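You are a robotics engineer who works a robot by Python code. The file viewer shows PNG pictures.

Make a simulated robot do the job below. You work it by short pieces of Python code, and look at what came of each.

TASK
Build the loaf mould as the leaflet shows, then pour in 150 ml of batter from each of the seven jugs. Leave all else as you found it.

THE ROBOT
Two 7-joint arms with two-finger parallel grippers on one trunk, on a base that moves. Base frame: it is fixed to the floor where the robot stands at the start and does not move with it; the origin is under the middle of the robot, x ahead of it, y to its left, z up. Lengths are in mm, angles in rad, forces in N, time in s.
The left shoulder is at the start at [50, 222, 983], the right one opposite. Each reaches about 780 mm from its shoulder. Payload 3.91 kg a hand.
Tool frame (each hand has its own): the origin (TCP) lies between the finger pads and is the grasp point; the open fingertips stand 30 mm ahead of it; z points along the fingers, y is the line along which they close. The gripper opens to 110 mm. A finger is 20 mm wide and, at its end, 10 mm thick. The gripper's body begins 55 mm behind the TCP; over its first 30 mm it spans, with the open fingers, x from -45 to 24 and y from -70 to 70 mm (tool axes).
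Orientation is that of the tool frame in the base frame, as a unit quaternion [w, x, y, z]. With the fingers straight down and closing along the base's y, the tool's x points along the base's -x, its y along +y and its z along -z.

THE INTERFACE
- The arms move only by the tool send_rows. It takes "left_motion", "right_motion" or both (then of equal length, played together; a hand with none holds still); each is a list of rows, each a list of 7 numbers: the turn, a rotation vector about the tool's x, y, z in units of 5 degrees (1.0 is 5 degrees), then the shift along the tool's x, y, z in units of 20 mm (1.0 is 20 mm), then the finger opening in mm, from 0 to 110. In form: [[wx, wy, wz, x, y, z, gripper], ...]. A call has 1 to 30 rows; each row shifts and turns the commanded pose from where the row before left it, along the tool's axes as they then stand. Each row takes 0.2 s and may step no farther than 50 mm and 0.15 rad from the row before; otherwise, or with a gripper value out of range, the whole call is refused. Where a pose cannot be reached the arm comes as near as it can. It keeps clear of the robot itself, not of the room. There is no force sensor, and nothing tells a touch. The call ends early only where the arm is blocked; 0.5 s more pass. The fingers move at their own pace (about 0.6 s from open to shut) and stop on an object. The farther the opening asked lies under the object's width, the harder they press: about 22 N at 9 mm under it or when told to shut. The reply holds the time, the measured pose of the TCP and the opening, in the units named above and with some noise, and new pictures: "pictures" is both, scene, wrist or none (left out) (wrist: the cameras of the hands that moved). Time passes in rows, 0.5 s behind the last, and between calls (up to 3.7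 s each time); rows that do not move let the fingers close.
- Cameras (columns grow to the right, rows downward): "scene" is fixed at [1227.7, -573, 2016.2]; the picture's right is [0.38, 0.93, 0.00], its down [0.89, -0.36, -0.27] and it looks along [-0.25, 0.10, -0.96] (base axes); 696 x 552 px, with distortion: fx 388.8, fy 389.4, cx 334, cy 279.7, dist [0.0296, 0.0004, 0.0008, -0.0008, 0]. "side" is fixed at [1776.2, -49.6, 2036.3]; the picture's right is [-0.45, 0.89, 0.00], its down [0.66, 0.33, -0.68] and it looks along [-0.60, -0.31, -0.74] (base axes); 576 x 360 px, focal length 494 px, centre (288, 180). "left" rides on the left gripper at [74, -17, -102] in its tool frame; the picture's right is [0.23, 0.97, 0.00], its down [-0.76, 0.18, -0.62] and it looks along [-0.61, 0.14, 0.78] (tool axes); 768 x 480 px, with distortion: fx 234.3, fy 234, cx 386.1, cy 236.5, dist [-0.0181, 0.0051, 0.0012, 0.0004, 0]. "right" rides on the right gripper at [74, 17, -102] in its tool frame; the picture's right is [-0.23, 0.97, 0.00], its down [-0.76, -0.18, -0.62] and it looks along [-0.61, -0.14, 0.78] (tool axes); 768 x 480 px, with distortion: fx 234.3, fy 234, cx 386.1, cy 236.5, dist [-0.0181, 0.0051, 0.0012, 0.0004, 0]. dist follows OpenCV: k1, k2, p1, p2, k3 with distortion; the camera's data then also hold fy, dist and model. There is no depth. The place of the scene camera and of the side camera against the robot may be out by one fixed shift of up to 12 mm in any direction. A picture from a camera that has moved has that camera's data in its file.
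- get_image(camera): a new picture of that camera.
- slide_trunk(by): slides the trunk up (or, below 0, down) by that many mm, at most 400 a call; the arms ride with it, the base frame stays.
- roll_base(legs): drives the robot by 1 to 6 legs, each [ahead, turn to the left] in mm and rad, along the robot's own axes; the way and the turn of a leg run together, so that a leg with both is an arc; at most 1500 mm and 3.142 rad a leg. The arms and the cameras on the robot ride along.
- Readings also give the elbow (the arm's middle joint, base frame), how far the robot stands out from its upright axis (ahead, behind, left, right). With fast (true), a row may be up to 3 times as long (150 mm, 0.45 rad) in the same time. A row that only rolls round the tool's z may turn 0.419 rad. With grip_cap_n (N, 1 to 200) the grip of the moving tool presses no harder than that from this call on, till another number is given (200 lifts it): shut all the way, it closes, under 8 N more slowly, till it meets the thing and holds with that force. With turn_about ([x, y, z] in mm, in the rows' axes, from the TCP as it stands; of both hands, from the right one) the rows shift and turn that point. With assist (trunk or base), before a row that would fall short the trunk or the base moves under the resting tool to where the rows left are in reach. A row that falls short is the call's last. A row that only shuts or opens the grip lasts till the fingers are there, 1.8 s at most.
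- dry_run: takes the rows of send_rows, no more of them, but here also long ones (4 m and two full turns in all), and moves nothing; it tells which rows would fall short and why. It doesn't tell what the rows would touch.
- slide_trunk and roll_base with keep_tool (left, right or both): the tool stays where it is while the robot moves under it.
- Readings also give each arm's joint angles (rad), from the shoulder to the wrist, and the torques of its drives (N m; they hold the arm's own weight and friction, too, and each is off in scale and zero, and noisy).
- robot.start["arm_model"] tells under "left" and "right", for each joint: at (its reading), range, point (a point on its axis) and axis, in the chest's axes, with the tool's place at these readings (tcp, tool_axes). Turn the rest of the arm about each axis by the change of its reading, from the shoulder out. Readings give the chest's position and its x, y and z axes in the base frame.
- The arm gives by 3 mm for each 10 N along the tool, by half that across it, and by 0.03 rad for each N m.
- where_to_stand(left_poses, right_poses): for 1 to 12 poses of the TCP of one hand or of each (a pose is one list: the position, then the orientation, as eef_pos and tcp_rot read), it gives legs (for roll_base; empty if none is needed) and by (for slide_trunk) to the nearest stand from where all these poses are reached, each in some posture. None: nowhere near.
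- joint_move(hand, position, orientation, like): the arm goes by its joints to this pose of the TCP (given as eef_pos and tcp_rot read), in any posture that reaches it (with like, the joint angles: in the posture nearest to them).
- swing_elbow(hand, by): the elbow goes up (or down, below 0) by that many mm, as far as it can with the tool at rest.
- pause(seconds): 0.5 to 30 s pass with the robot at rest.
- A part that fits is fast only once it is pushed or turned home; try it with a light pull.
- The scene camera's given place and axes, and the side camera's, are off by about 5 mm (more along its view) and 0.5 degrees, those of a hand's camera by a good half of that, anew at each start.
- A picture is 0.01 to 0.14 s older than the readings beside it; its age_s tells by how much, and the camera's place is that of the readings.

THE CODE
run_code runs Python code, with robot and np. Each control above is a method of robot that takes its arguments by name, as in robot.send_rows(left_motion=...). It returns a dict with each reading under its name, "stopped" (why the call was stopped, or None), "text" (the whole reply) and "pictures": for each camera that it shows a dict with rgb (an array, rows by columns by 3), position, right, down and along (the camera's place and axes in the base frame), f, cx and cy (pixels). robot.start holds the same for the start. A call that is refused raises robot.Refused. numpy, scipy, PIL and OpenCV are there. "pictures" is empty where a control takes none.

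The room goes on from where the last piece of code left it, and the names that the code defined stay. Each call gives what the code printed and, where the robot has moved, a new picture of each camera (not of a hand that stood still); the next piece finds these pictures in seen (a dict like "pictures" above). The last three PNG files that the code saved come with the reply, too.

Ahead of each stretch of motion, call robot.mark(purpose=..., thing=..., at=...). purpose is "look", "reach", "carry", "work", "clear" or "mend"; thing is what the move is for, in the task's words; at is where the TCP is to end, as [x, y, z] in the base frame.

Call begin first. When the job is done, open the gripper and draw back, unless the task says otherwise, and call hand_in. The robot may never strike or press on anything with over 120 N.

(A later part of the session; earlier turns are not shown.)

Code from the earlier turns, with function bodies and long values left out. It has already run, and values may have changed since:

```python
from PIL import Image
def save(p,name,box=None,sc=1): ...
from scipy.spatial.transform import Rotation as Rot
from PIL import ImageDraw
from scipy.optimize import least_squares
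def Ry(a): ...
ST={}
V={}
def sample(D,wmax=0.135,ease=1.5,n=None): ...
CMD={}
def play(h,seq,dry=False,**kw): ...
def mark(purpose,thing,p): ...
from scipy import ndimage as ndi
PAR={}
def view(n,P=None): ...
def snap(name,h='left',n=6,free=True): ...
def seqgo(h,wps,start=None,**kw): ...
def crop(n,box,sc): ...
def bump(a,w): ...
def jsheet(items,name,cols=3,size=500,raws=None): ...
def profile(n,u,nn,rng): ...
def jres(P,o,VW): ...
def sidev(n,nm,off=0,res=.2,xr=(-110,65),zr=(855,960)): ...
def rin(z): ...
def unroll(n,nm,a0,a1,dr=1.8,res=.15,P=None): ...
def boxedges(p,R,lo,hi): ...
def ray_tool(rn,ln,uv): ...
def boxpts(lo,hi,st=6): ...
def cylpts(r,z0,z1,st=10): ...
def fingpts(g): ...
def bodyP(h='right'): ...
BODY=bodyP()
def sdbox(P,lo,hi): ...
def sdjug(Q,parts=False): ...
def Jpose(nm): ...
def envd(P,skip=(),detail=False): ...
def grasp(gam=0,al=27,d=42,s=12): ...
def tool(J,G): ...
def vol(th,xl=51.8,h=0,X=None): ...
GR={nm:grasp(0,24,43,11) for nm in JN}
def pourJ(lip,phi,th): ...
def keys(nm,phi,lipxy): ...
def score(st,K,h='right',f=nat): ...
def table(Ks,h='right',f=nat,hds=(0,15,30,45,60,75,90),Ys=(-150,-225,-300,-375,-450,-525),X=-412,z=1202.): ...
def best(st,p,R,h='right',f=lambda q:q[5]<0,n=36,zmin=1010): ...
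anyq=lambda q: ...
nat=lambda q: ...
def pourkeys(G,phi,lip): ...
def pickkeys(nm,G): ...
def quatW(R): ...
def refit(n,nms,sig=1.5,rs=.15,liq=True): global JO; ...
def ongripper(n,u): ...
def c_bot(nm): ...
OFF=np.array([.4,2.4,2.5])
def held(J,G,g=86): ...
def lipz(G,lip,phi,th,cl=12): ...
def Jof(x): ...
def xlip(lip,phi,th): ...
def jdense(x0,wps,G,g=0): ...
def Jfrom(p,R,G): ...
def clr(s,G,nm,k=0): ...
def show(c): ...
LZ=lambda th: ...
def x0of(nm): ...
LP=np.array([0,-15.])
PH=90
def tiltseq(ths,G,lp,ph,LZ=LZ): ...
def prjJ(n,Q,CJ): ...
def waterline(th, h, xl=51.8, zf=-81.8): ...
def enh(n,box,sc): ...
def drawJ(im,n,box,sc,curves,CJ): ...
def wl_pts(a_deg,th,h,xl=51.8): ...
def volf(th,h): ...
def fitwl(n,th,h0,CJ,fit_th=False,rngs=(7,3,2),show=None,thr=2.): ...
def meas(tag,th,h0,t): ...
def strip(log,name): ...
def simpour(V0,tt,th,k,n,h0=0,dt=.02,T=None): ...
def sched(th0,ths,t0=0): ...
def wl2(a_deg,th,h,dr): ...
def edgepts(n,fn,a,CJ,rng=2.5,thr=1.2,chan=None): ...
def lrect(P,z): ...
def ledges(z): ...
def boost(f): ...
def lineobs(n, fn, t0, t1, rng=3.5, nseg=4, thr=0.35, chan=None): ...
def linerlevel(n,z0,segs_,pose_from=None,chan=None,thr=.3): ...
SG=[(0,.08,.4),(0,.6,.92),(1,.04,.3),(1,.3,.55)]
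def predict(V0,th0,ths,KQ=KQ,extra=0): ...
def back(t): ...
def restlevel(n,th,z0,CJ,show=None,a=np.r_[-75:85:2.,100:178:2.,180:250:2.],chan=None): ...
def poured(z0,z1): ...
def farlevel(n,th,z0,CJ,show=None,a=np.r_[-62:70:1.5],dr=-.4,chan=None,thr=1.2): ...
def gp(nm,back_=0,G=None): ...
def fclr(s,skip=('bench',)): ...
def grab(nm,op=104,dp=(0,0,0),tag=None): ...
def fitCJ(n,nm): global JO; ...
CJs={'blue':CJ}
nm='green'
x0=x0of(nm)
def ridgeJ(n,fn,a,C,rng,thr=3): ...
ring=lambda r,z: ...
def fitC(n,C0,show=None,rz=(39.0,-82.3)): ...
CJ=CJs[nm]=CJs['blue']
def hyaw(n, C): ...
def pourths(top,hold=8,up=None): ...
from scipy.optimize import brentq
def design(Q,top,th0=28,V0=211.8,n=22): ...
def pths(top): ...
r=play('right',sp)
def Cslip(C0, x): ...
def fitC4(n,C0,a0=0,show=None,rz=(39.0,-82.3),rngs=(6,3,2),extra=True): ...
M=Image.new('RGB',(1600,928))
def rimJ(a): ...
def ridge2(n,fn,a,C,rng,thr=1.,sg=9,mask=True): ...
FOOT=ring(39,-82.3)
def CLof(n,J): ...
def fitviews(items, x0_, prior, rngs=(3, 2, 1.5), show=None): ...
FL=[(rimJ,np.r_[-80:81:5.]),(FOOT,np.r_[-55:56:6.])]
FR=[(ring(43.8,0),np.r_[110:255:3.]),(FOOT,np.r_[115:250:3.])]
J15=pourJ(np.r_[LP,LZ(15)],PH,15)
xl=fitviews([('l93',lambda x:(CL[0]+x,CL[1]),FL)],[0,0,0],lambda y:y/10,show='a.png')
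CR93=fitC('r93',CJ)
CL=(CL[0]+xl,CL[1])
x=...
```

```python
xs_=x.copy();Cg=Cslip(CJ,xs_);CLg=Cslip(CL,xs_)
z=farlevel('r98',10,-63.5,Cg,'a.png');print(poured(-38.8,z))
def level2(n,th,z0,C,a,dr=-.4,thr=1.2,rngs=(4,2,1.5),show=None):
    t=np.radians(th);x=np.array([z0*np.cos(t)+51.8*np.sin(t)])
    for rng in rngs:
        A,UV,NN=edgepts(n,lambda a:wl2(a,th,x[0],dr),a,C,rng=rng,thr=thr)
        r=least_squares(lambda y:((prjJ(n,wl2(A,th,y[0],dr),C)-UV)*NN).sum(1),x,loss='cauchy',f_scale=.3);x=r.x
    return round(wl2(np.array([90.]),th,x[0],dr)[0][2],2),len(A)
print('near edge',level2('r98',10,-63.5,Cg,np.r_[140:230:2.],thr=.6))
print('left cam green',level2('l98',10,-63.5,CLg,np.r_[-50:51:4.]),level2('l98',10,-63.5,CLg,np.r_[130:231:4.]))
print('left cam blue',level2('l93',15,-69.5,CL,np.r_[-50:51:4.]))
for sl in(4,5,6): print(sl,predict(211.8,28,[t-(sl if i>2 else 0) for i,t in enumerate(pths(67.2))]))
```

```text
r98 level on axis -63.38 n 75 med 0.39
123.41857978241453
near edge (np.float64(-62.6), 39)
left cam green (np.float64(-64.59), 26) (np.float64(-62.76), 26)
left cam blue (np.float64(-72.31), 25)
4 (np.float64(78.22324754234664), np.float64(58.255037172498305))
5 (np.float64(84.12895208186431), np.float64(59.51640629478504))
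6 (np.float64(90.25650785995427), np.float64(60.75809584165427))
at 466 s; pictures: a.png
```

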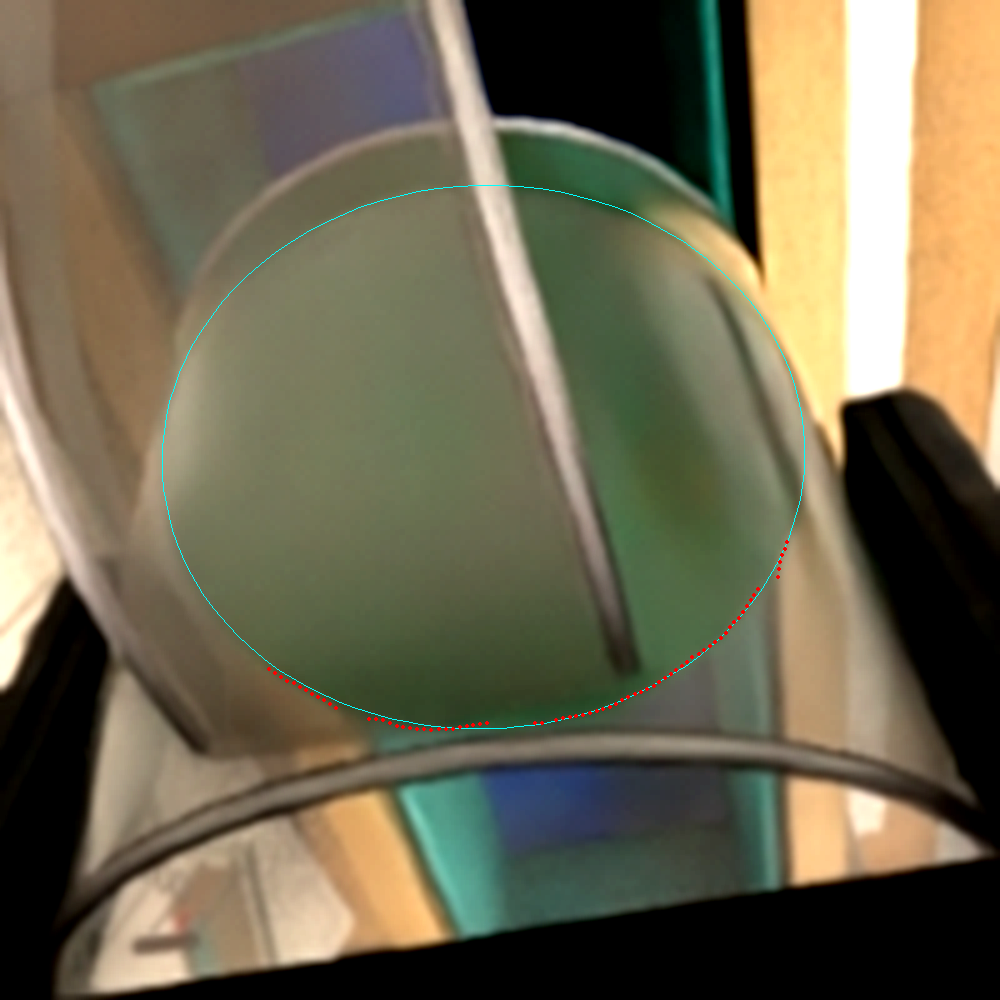

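```python
def Gslip(G0,x): return Cslip(G0,x)
Gg=Gslip(GR['green'],xs_);print(Gg[0],GR['green'][0])
def topup(top,th0=10,hold=7):
    r_=list(np.linspace(th0,57,8)[1:]);r_[0]-=1.5;return r_+[min(top,t) for t in(61.5,64,66,68)]+[top]*hold+back(top)
for top in(65.5,66,66.5,67): print(top,np.round(predict(83.3,10,topup(top)),1),np.round(predict(86,10,topup(top)),1))
sp=tiltseq(topup(66.2),Gg,LP,PH);show(clr(sp,Gg,nm));play('right',sp,dry=True)
print(np.round([np.degrees(Rot.from_matrix(a[1].T@b[1]).magnitude()) for a,b in zip([CMD['right']]+sp[:-1],sp)],1),np.round([np.linalg.norm(a[0]-b[0]) for a,b in zip([CMD['right']]+sp[:-1],sp)],1))
```

```text
[ -5.36  -0.11 -32.6 ] [ -4.47   0.   -32.95]
65.5 [62.3 21.8] [62.6 24.7]
66 [60.1 26.2] [60.3 29.4]
66.5 [58.1 26.2] [58.3 29.4]
67 [56.  26.2] [56.2 29.4]
15mo 15mo 15mo 14mo 14mo 14mo 14mo 15mo 15mo 15mo 16mo 16mo 16mo 16mo 16mo 16mo 16mo 16mo 15mo 14mo 14mo 14mo 15mo 15mo 15mo 15mo
26 rows every row is in reach
[5.2 8.2 6.7 6.7 6.7 6.7 6.7 4.5 2.5 2.  0.2 0.  0.  0.  0.  0.  0.  0.  5.  7.5 8.  8.  8.  7.5 4.9 2.3] [1.  2.  0.7 0.7 1.7 2.8 4.  3.1 1.8 1.6 0.2 0.  0.  0.  0.  0.  0.  0.  3.6 5.  4.  2.3 0.9 1.  1.2 0.7]
at 466 s; pictures: scene, side
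```

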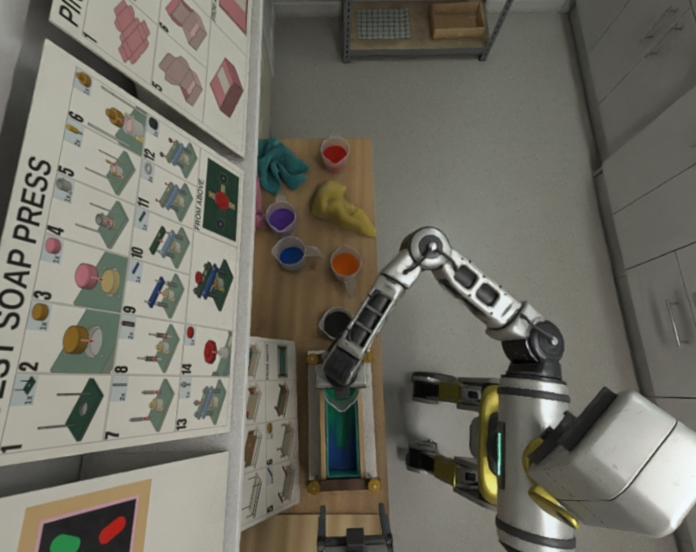

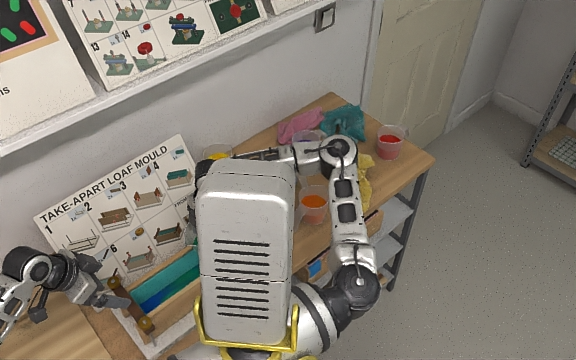

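```python
sp=tiltseq(topup(66.5),Gg,LP,PH)
mark('work','green jug',sp[-1][0]);r=play('right',sp,grip_cap_n=200)
snap('r99','right',8,free=False);snap('l99','left',8,free=False)
def slipfit(n,C0=None,a0=0,show=None):
    # one turn about the pads' axis plus a small shift
    C0=C0 or CR93;best_=None
    f=lambda y:np.r_[y[0]+y[3]*.304,y[1],y[2],y[3]]
    x=fitviews([(n,lambda y:Cslip(C0,f(y)),FR)],[0,0,0,a0],lambda y:y[:3]/.25,rngs=(6,3,1.5),show=show);return f(x)
x=slipfit('r99',a0=-5,show='b.png');slipfit('r98',a0=-5)
Cg=Cslip(CJ,x);z=farlevel('r99',15+x[3]-xs_[3],-68.5,Cg,'a.png');print(poured(-38.8,z))
```

```text
right pos [   0.5  -81.2 1045.9] ypr [89.83 -3.87 -0.11] grip 85.6 q [1.87, 0.54, -1.84, 1.77, 1.83, -1.36, -0.57] trq [13.73, -0.4, 5.92, -1.11, -0.04, -0.03, -0.03]
   err [ 0.82  0.63 -0.11] roterr [-0.13 -0.11 -0.18] chest [-410.5   80.7 1202.8]
r99 read-cmd [ 0.82  0.63 -0.11] cam-cmd [0.16 1.52 0.54] rot [-0.13 -0.14 -0.14]
l99 read-cmd [0.25 0.33 0.5 ] cam-cmd [1.24 0.64 2.38] rot [0.1  0.12 0.42]
['r99'] [-0.01 -0.04 -0.01 -5.05] med 0.2 [32, 35]
['r98'] [ 0.   -0.04  0.   -4.99] med 0.14 [31, 36]
r99 level on axis -68.69 n 88 med 0.19
148.92553098810387
at 472 s; pictures: scene, right, side, b.png, a.png
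```

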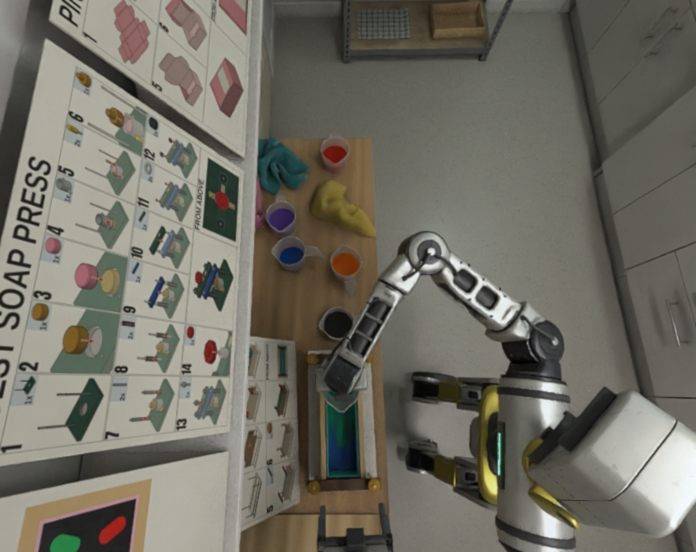

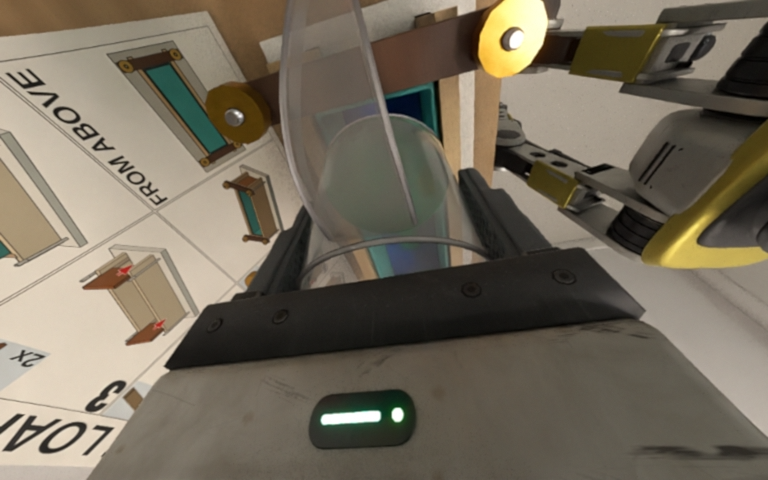

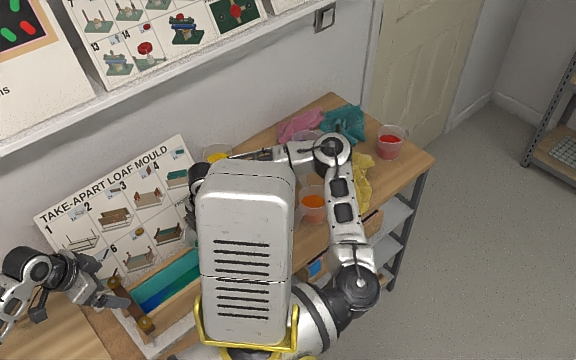

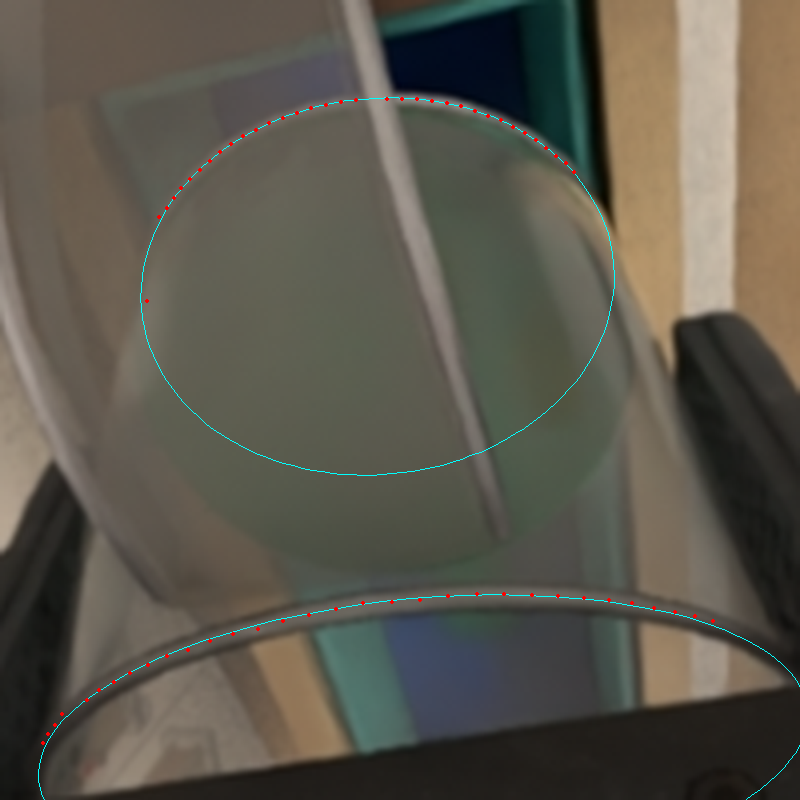

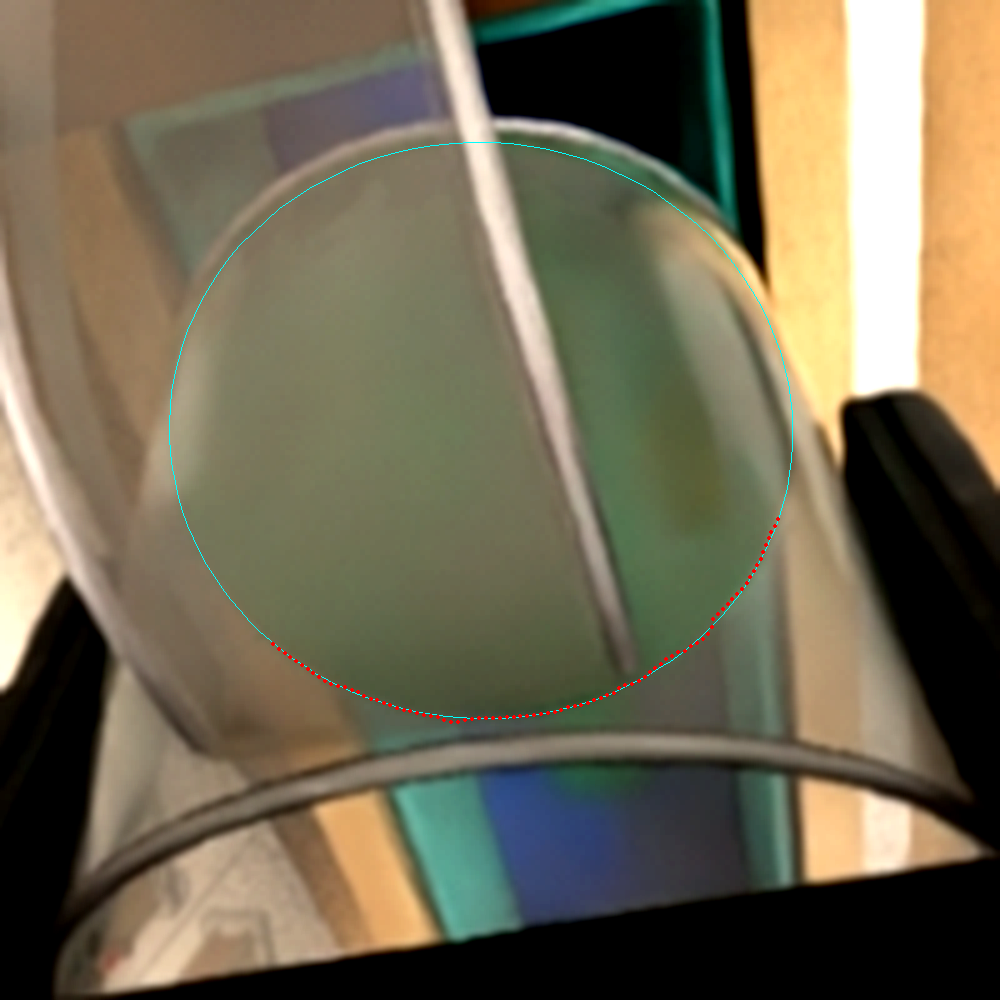

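```python
RES={'blue':155,'green':149}
x96=slipfit('r96',a0=1);slipfit('r87',a0=1);slipfit('r94',a0=0);slipfit('r97');slipfit('r89');slipfit('r88')
Gb=Gslip(GR['green'],x-x96)
def xnow(G):
    p,R=CMD['right'];c,Rj=Jfrom(p,R,G);return np.r_[c,np.degrees(np.arctan2(-Rj[0,1],Rj[1,1])),np.degrees(np.arctan2(-Rj[2,0],Rj[2,2]))]
xs=xnow(Gb); print(xs,xlip(np.r_[LP,LZ(15)],PH,15))
wps=[(np.r_[12,-150,1118,76,4],30,60),(x0+[0,0,112,0,0],40,45),(x0+[0,0,12,0,0],26,4),(x0+[0,0,-1.,0,0],8,0)]
s=sample(jdense(xs,wps,Gb),wmax=.135,ease=1.8);print(len(s));show(clr(s,Gb,nm));play('right',s,dry=True)
```

```text
['r96'] [-0.02  0.16 -0.01  0.47] med 0.26 [29, 42]
['r87'] [-0.07  0.09 -0.04  0.39] med 0.12 [29, 42]
['r94'] [-0.04  0.02 -0.13  0.09] med 0.2 [29, 43]
['r97'] [ 0.03 -0.06  0.06  0.03] med 0.13 [25, 38]
['r89'] [0.03 0.08 0.02 0.04] med 0.15 [28, 38]
['r88'] [0.02 0.03 0.02 0.16] med 0.15 [26, 43]
[  -0.09  -66.01 1078.66   90.     14.49] [  -0.    -65.81 1078.61   90.     15.  ]
21
19mo 14mo 14mo 16mo 15mo 12mo 14mo 27mo 39mo 48le 46le 50le 50le 58le 47bl 27bl 20bl 19bl 19bl 19bl 19bl
21 rows every row is in reach
at 472 s; pictures: scene, side
```

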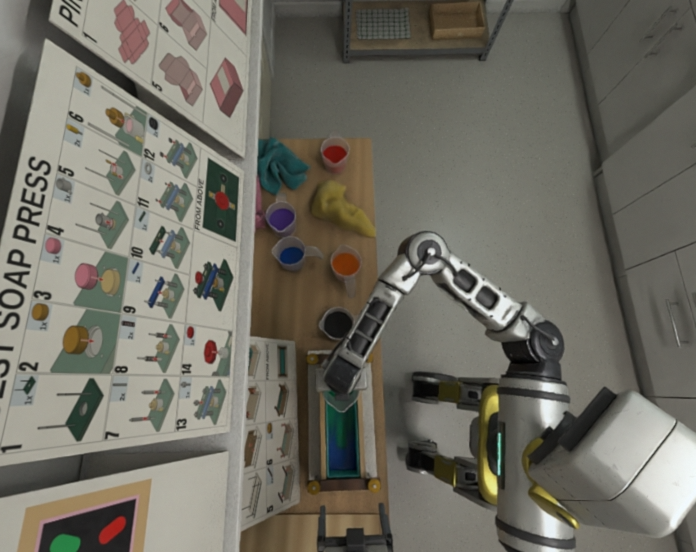

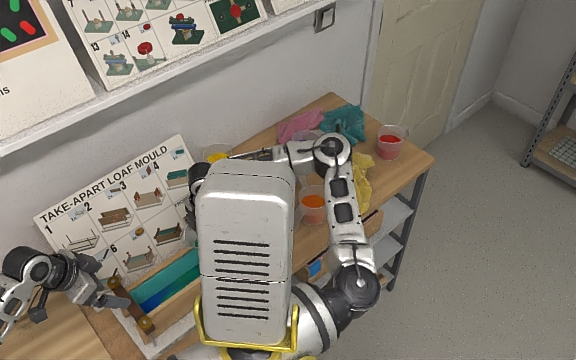

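```python
wps=[(np.r_[12,-150,1126,78,4],30,60),(x0+[0,0,118,0,0],40,45),(x0+[0,0,12,0,0],26,4),(x0+[0,0,-.5,0,0],8,0)]
s=sample(jdense(xs,wps,Gb),wmax=.135,ease=1.8);show(clr(s,Gb,nm))
mark('carry','green jug',s[-1][0]);play('right',s)
snap('r100','right',6,free=False);snap('l100','left',6,free=False)
x=slipfit('r100',a0=-5);Cg=Cslip(CJ,x)
z=farlevel('r100',0,-68.7,Cg,'a.png');print(poured(-38.8,z))
print('liner',[linerlevel(n,z0,SG,'l84') for n,z0 in(('l94',896),('l100',903))])
```

```text
19mo 16mo 19mo 23mo 22mo 19mo 19mo 30mo 44mo 50le 48le 52le 52le 60bl 48bl 29bl 22bl 19bl 19bl 19bl 19bl
right pos [ 173.7 -344.1  912.1] ypr [-13.42 -18.84  -0.13] grip 85.6 q [1.53, 0.53, -1.99, 0.79, 1.75, -0.92, 0.33] trq [15.82, -1.02, 4.02, -1.57, -0.1, 0.29, 0.01]
   err [0.74 0.39 1.35] roterr [-0.2  -0.31  0.2 ] chest [-410.5   81.9 1200. ]
r100 read-cmd [0.74 0.39 1.35] cam-cmd [0.44 0.36 0.88] rot [-0.18 -0.25  0.3 ]
l100 read-cmd [0.08 0.49 0.7 ] cam-cmd [1.01 0.75 2.61] rot [0.03 0.07 0.36]
['r100'] [-0.32 -0.03 -0.01 -4.98] med 0.2 [35, 43]
r100 level on axis -69.11 n 68 med 0.25
150.93665075906833
liner [[895.06, 895.24, 896.69, 899.5], [902.56, 901.81, 902.97, 906.83]]
at 476 s; pictures: scene, right, side, a.png
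```

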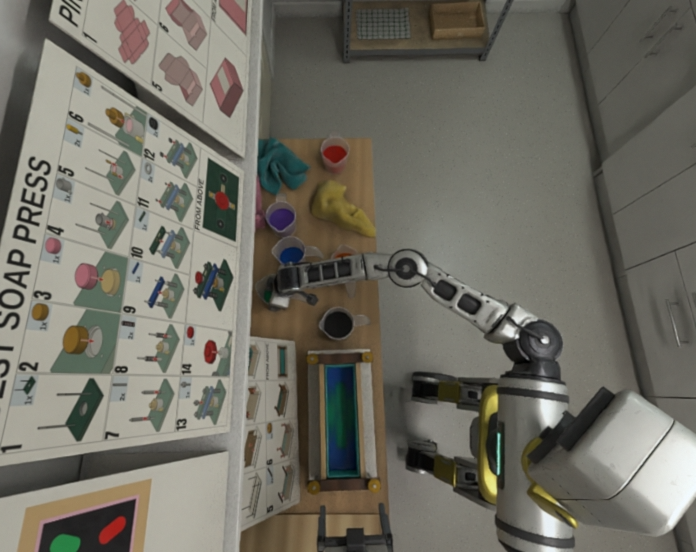

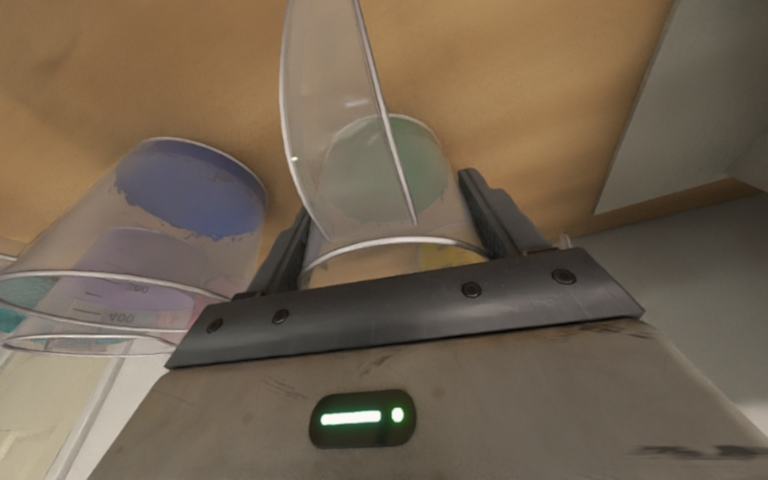

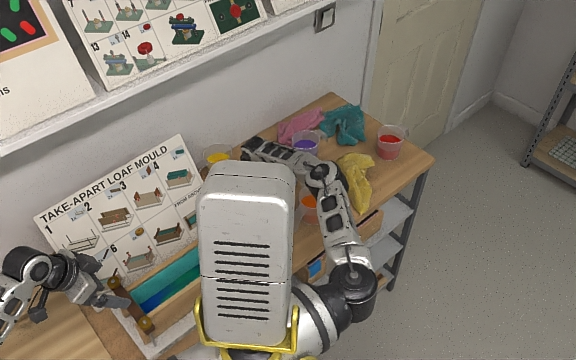

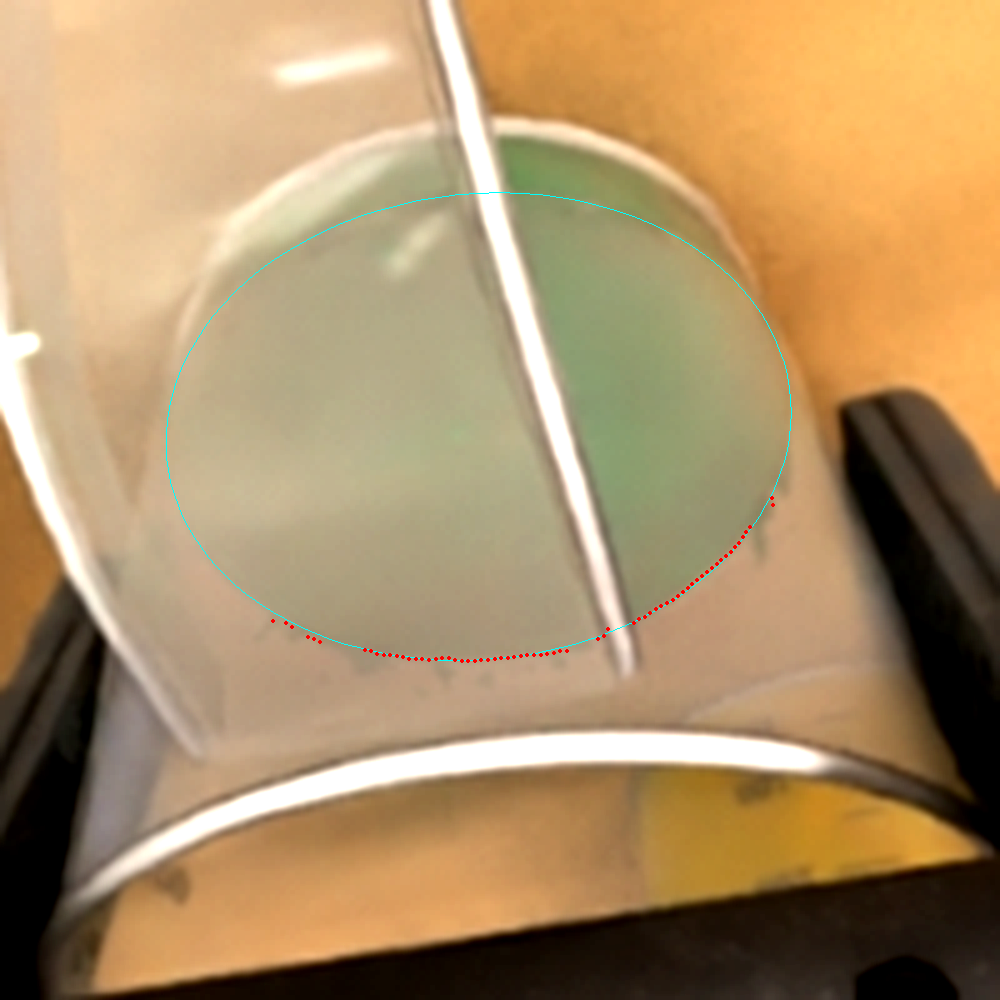

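```python
def release(nm,op=102,d=90,dry=False):
    p0,R0=CMD['right']
    s=[(p0,R0,op)]*2+seqgo('right',[(p0-d*R0[:,2],R0,op,30,0)],start=(p0,R0,op),ease=1.2);show(fclr(s))
    if dry: return s
    mark('clear',nm+' jug',s[-1][0]);play('right',s)
s1=release('green',dry=True)
pg,Rg=gp('black')
s2=seqgo('right',[(pg-88*Rg[:,2],Rg,102,40,0)],start=s1[-1],ease=1.5);show(fclr(s2));play('right',s1+s2,dry=True)
if min(c[0] for c in fclr(s2))>10:
    release('green');mark('reach','black jug',pg);play('right',s2)
    snap('r101','right',6);refit('r101',['black']);jsheet([('r101','black'),('r101','green')],'a.png',2,700)
```

```text
6gr 6gr 6gr 6gr 6gr 17gr 26gr
28gr 34gr 30bl 18bl 17bl 17bl 21mo
14 rows every row is in reach
6gr 6gr 6gr 6gr 6gr 17gr 26gr
right pos [ 144.5 -338.1  995. ] ypr [-13.67 -18.53  -0.19] grip 102.1 q [1.75, 0.69, -2.02, 1.12, 1.69, -1.05, 0.5] trq [15.35, -1.93, 5.36, -1.28, -0.03, 0.1, 0.02]
   err [-0.7  -0.26 -1.11] roterr [-0.18 -0.   -0.07] chest [-409.9   81.1 1201.9]
right pos [ -41.9 -247.   991.7] ypr [  6.54 -23.68  -0.07] grip 102.1 q [1.91, 1.23, -2.1, 2.19, 1.25, -1.02, 0.77] trq [8.3, -3.3, 5.62, 0.3, -0.18, 0.19, 0.02]
   err [-0.39  2.05  0.46] roterr [-0.1   0.31 -0.07] chest [-410.8   82.  1204. ]
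r101 read-cmd [-0.39  2.05  0.46] cam-cmd [0.03 1.28 1.03] rot [-0.1   0.18 -0.08]
r101 tcp-cmd [0.17 2.1  2.25] [-0.07  0.21 -0.04]
at 480 s; pictures: scene, right, side, a.png
```

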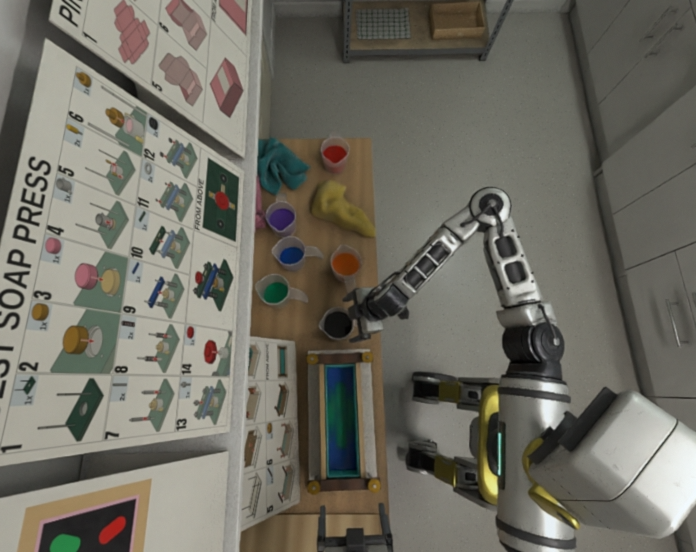

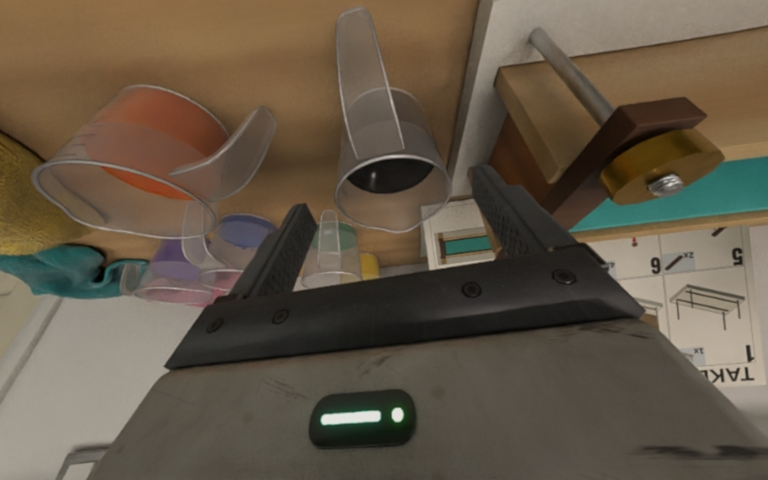

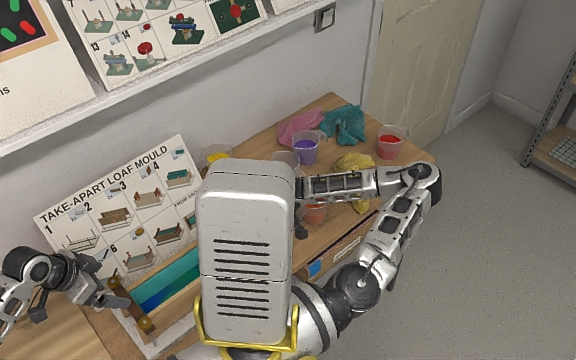

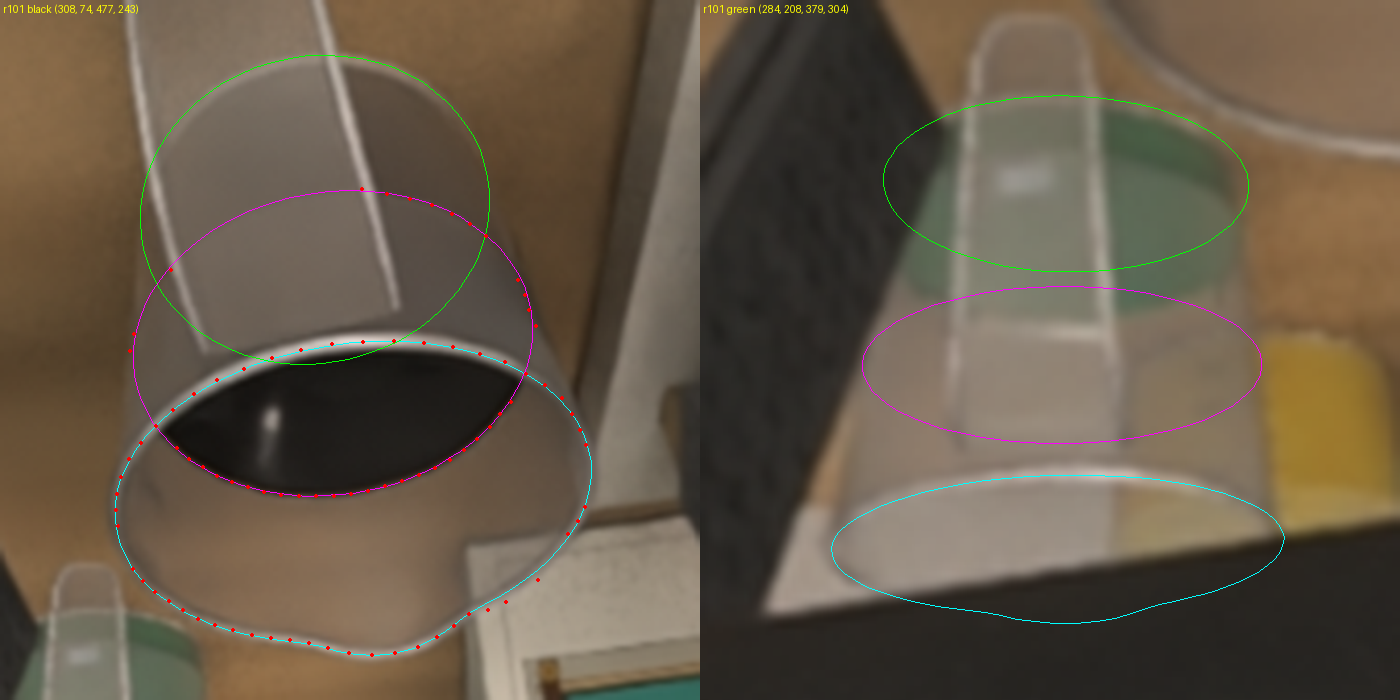

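```python
G2=grasp(0,24,52,21);print(G2[0],GR['black'][0])
for n_ in ['black','orange','purple']:
    for G_ in (GR['black'],G2):
        print(n_,[envd(gp(n_,b,G_)[0]+OFF+np.vstack([BODY,fingpts(100)])@gp(n_,0,G_)[1].T,('bench',n_)) for b in(0,15,30,50)],envd(gp(n_,0,G_)[0]+OFF+BODY@gp(n_,0,G_)[1].T,('bench',),True)[n_].round(1))
print([(t,lipz(G2,LP,PH,t,14),round(LZ(t))) for t in(15,28,37,48,60,67)])
nm='black';x0=x0of(nm);G=G2
for wps in ([(x0+[0,0,152,0,0],26,30),(np.r_[5,-150,1118,76,8],34,40),(xlip(np.r_[LP,LZ(28)],PH,28),26,0)],
            [(x0+[0,-6,160,20,0],26,50),(np.r_[0,-130,1122,78,10],34,40),(xlip(np.r_[LP,LZ(28)],PH,28),26,0)]):
    s=sample(jdense(x0,wps,G),wmax=.125,ease=2.5);print(len(s));show(clr(s,G,nm))
```

```text
[ -8.54   0.   -32.82] [ -4.47   0.   -32.95]
black [(np.float64(7.1), 'mould'), (np.float64(15.1), 'mould'), (np.float64(20.6), 'mould'), (np.float64(20.6), 'mould')] 8.6
black [(np.float64(7.6), 'mould'), (np.float64(15.4), 'mould'), (np.float64(20.6), 'mould'), (np.float64(20.6), 'mould')] 10.5
orange [(np.float64(6.0), 'black'), (np.float64(14.7), 'blue'), (np.float64(22.3), 'blue'), (np.float64(33.5), 'blue')] 8.6
orange [(np.float64(6.1), 'black'), (np.float64(18.7), 'blue'), (np.float64(26.2), 'blue'), (np.float64(37.3), 'blue')] 10.5
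purple [(np.float64(0.6), 'cloth'), (np.float64(0.6), 'cloth'), (np.float64(2.6), 'cloth'), (np.float64(5.3), 'cloth')] 8.6
purple [(np.float64(0.6), 'cloth'), (np.float64(0.6), 'cloth'), (np.float64(2.8), 'cloth'), (np.float64(5.3), 'cloth')] 10.5
[(15, np.float64(1064.0), 1065), (28, np.float64(1051.0), 1052), (37, np.float64(1040.0), 1041), (48, np.float64(1026.0), 1027), (60, np.float64(1009.0), 1010), (67, np.float64(999.0), 1002)]
21
15mo 24mo 27mo 29mo 32mo 37mo 45mo 42mo 38mo 35mo 34mo 32mo 29mo 27mo 25mo 24mo 21mo 17mo 17mo 17mo 15mo
18
15mo 25mo 31mo 33mo 36mo 44mo 47mo 44mo 40mo 34mo 31mo 30mo 30mo 27mo 21mo 19mo 17mo 15mo
at 480 s; pictures: none, as the robot has not moved
```

```python
for n_ in ['black','orange','purple']: GR[n_]=G2
grab(nm,101,(0.2,0.3,0))
snap('r102','right',8,free=False)
dG=G2[0]-grasp(0,24,43,11)[0]
C0=(CR93[0]+dG,CR93[1])
x=fitviews([('r102',lambda y:Cslip(C0,np.r_[y,0.45]),FR)],[0,0,0],lambda y:y/5,rngs=(6,3,1.5),show='a.png')
```

```text
17bl 6bl 6bl 6bl 6bl 6bl
right pos [ -11.3 -244.5  911. ] ypr [  6.56 -23.61  -0.16] grip 85.1 q [1.68, 1.06, -2.13, 2.0, 1.08, -0.83, 0.87] trq [10.55, -1.22, 5.61, 1.05, -0.17, 0.11, 0.07]
   err [-1.53  0.56  0.02] roterr [-0.19  0.37 -0.09] chest [-411.2   80.5 1202.5]
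r102 read-cmd [-1.53  0.56  0.02] cam-cmd [-0.42  1.9  -0.74] rot [-0.18  0.25 -0.1 ]
['r102'] [-0.45  0.03  0.39] med 0.12 [24, 42]
at 483 s; pictures: scene, right, side, a.png
```

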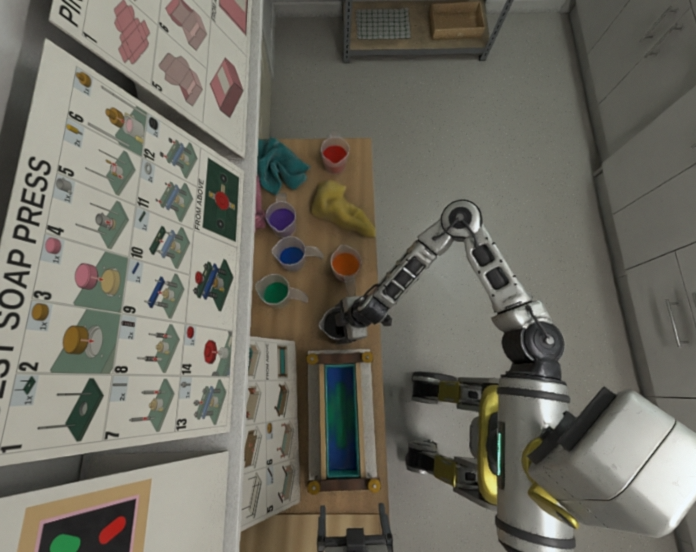

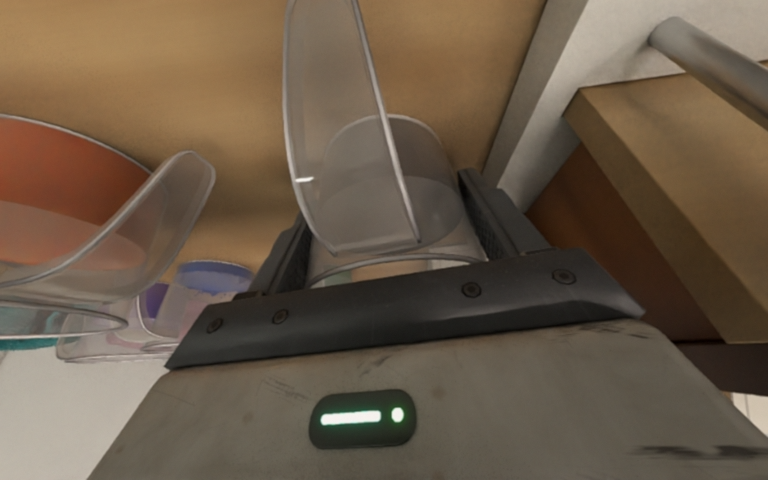

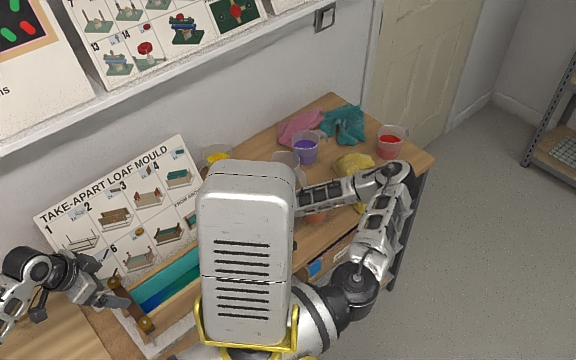

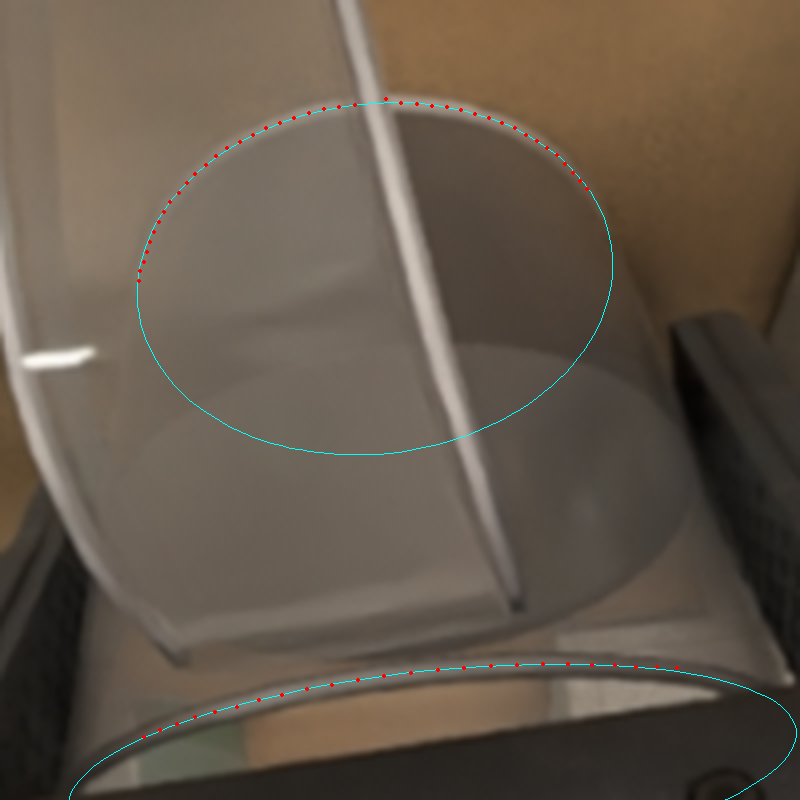

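```python
def fitstart(n,G,a):
    d=G[0]-grasp(0,24,43,11)[0];C0=(CR93[0]+d,CR93[1])
    x=fitviews([(n,lambda y:Cslip(C0,np.r_[y,a]),FR)],[0,0,0],lambda y:y/5,rngs=(6,3,1.5));return Cslip(C0,np.r_[x,a])
DC=CJs['blue'][0]-CR93[0]
toL=lambda C:(C[0]+DC,C[1])
Cb=fitstart('r102',G2,0.05)
for n,C in(('r87',fitstart('r87',GR['blue'],.4)),('r96',fitstart('r96',GR['blue'],.47)),('r102',Cb)):
    print(n,level2(n,0,-38.8,toL(C),np.r_[-62:70:1.5]),level2(n,0,-38.8,toL(C),np.r_[125:175:1.5],thr=.6))
wps=[(x0+[0,-6,160,20,0],26,50),(np.r_[0,-130,1122,78,10],34,40),(xlip(np.r_[LP,LZ(28)],PH,28),26,0)]
s=sample(jdense(x0,wps,G),wmax=.125,ease=2.5);play('right',s,dry=True)
mark('carry','black jug',s[-1][0]);play('right',s)
snap('r103','right',6,free=False);snap('l103','left',4,free=False)
def slipfit(n,C0,a0=0,show=None,k=.16):
    f=lambda y:np.r_[y[0]+y[3]*k,y[1],y[2],y[3]]
    x=fitviews([(n,lambda y:Cslip(C0,f(y)),FR)],[0,0,0,a0],lambda y:y[:3]/.25,rngs=(6,3,1.5),show=show);return f(x)
slipfit('r103',Cb);save(V['l103'],'a.png',(280,60,500,280),4)
```

```text
['r102'] [ 0.09 -0.06 -0.25] med 0.14 [24, 42]
['r87'] [ 0.04  0.11 -0.03] med 0.12 [29, 42]
['r96'] [ 0.15  0.17 -0.04] med 0.26 [28, 43]
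r87 (np.float64(-38.49), 76) (np.float64(-39.02), 31)
r96 (np.float64(-38.33), 70) (np.float64(-38.87), 33)
r102 (np.float64(-38.51), 66) (np.float64(-39.11), 32)
18 rows every row is in reach
right pos [  -1.   -87.5 1049. ] ypr [90.18  3.84  0.01] grip 85.1 q [1.95, 0.47, -1.92, 1.75, 1.84, -1.4, -0.54] trq [14.08, -1.17, 6.31, -1.61, -0.13, -0.08, 0.02]
   err [-0.65 -0.75 -0.23] roterr [0.16 0.01 0.18] chest [-410.9   80.4 1202.3]
r103 read-cmd [-0.65 -0.75 -0.23] cam-cmd [-0.1   0.51  0.51] rot [ 0.16 -0.06  0.17]
l103 read-cmd [0.37 0.27 0.5 ] cam-cmd [1.25 0.56 2.35] rot [0.04 0.1  0.4 ]
['r103'] [ 0.01 -0.04  0.29  0.1 ] med 0.12 [26, 41]
at 486 s; pictures: scene, right, side, a.png
```

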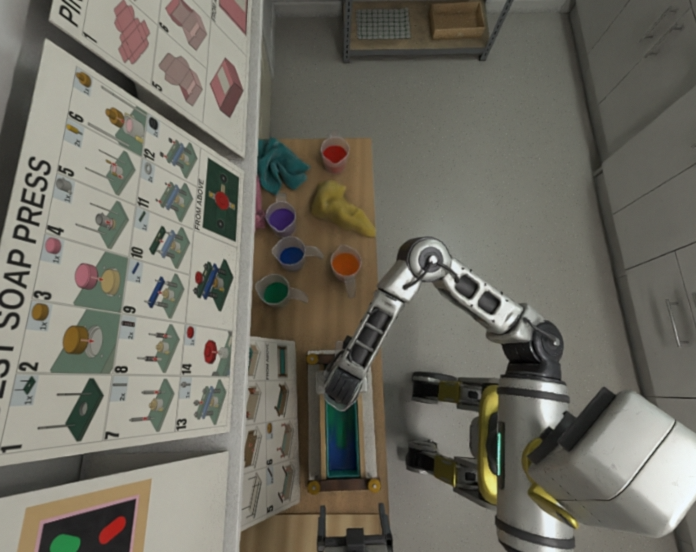

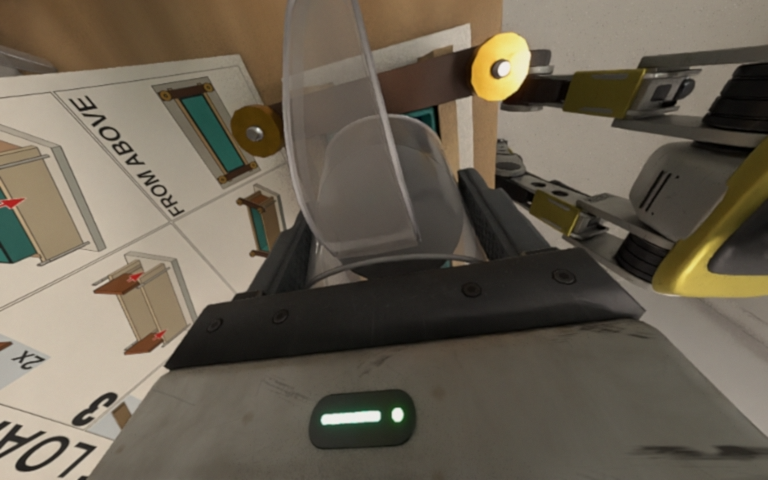

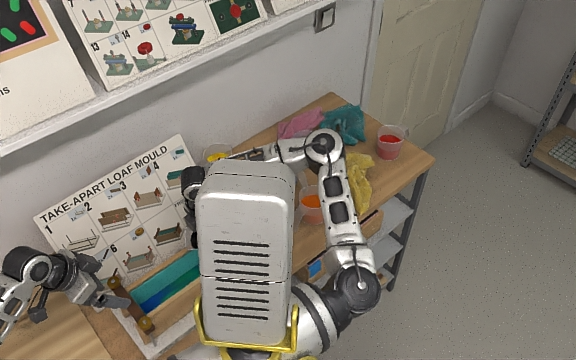

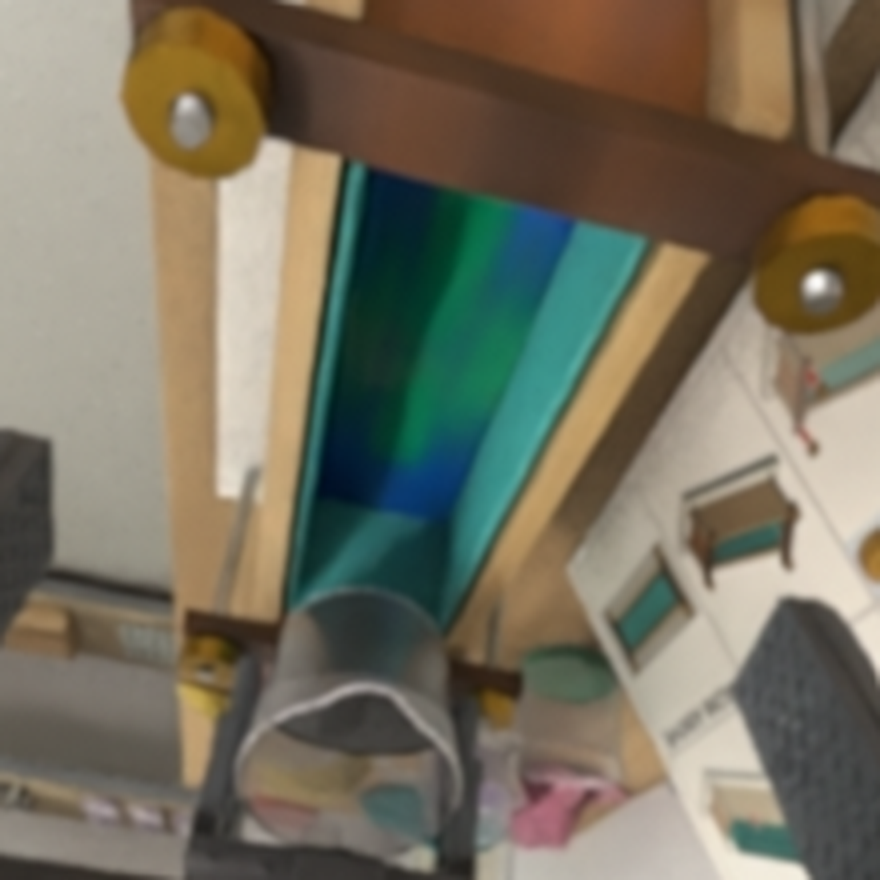

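```python
T1=[33,38,42.5,46,48.5,50.5,52,53.5,55,56.5,58]
def T2(top,t0=58,hold=7): return [min(top,t) for t in np.r_[t0+2.5:top+2.4:2.3]]+[top]*hold+back(top)
def pour2(nm,G,C0,lp,ph,tag,target=58.0,LZf=LZ,a_ref=0.,k=.16,slipf=None):
    sp=tiltseq(T1,G,lp,ph,LZf);mark('work',nm+' jug',sp[-1][0]);play('right',sp);t1=ST['time']
    snap('r%sa'%tag,'right',5,free=False);snap('l%sa'%tag,'left',3,free=False)
    x=(slipf or slipfit)('r%sa'%tag,C0,k=k,show='b.png');return x
def finish(nm,G,C0,lp,ph,tag,x,target=58.0,LZf=LZ,a_ref=0.,k=.16,slipf=None,dry=False):
    Gs=Cslip(G,x) if abs(x[3])>.6 else G;da=a_ref+(0 if abs(x[3])>.6 else x[3]);t0=58+(x[3] if abs(x[3])>.6 else 0)
    V1=predict(211.8,28,[t+(a_ref+x[3])*(i>2) for i,t in enumerate(T1)],extra=.4)[0]
    top=brentq(lambda tp:predict(V1,t0+da,[t+da for t in T2(tp,t0)])[0]-target,63,70,xtol=.01)
    print('V1 %.1f top %.2f'%(V1,top),predict(V1,t0+da,[t+da for t in T2(top,t0)]),predict(V1-10,t0+da,[t+da for t in T2(top,t0)])[0])
    sp=tiltseq(T2(top,t0),Gs,lp,ph,LZf)
    if dry: return sp
    t1=ST['time'];play('right',sp);print('gap',ST['time']-t1-len(sp)*.2-.5)
    snap('r%sb'%tag,'right',8,free=False);snap('l%sb'%tag,'left',8,free=False)
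    return Gs
x=pour2(nm,G,Cb,LP,PH,'104')
sp=finish(nm,G,Cb,LP,PH,'104',x,a_ref=.05,dry=True);show(clr(sp,G,nm))
save(V['l104a'],'a.png',(280,60,500,280),4)
```

```text
right pos [  -0.3  -77.6 1045.9] ypr [89.78 33.83  0.09] grip 85.1 q [1.99, 0.1, -2.07, 1.61, 1.77, -1.68, -0.4] trq [14.16, 0.89, 4.71, -1.76, -0.28, -0.76, 0.05]
   err [ 0.14 -0.02  1.11] roterr [ 0.17  0.08 -0.28] chest [-410.    80.8 1204.1]
r104a read-cmd [ 0.14 -0.02  1.11] cam-cmd [ 0.52  1.56 -0.8 ] rot [ 0.2   0.1  -0.18]
l104a read-cmd [0.36 0.59 0.4 ] cam-cmd [1.27 0.54 2.39] rot [-0.03  0.11  0.46]
['r104a'] [ 0.31  0.01  0.02 -0.02] med 0.12 [25, 37]
V1 119.7 top 66.87 (np.float64(57.99118559981544), np.float64(56.55516185657234)) 57.8547377604499
15mo 15mo 15mo 16mo 16mo 16mo 16mo 16mo 16mo 16mo 16mo 15mo 14mo 14mo 14mo 15mo 15mo 15mo 15mo
at 494 s; pictures: scene, right, side, b.png, a.png
```

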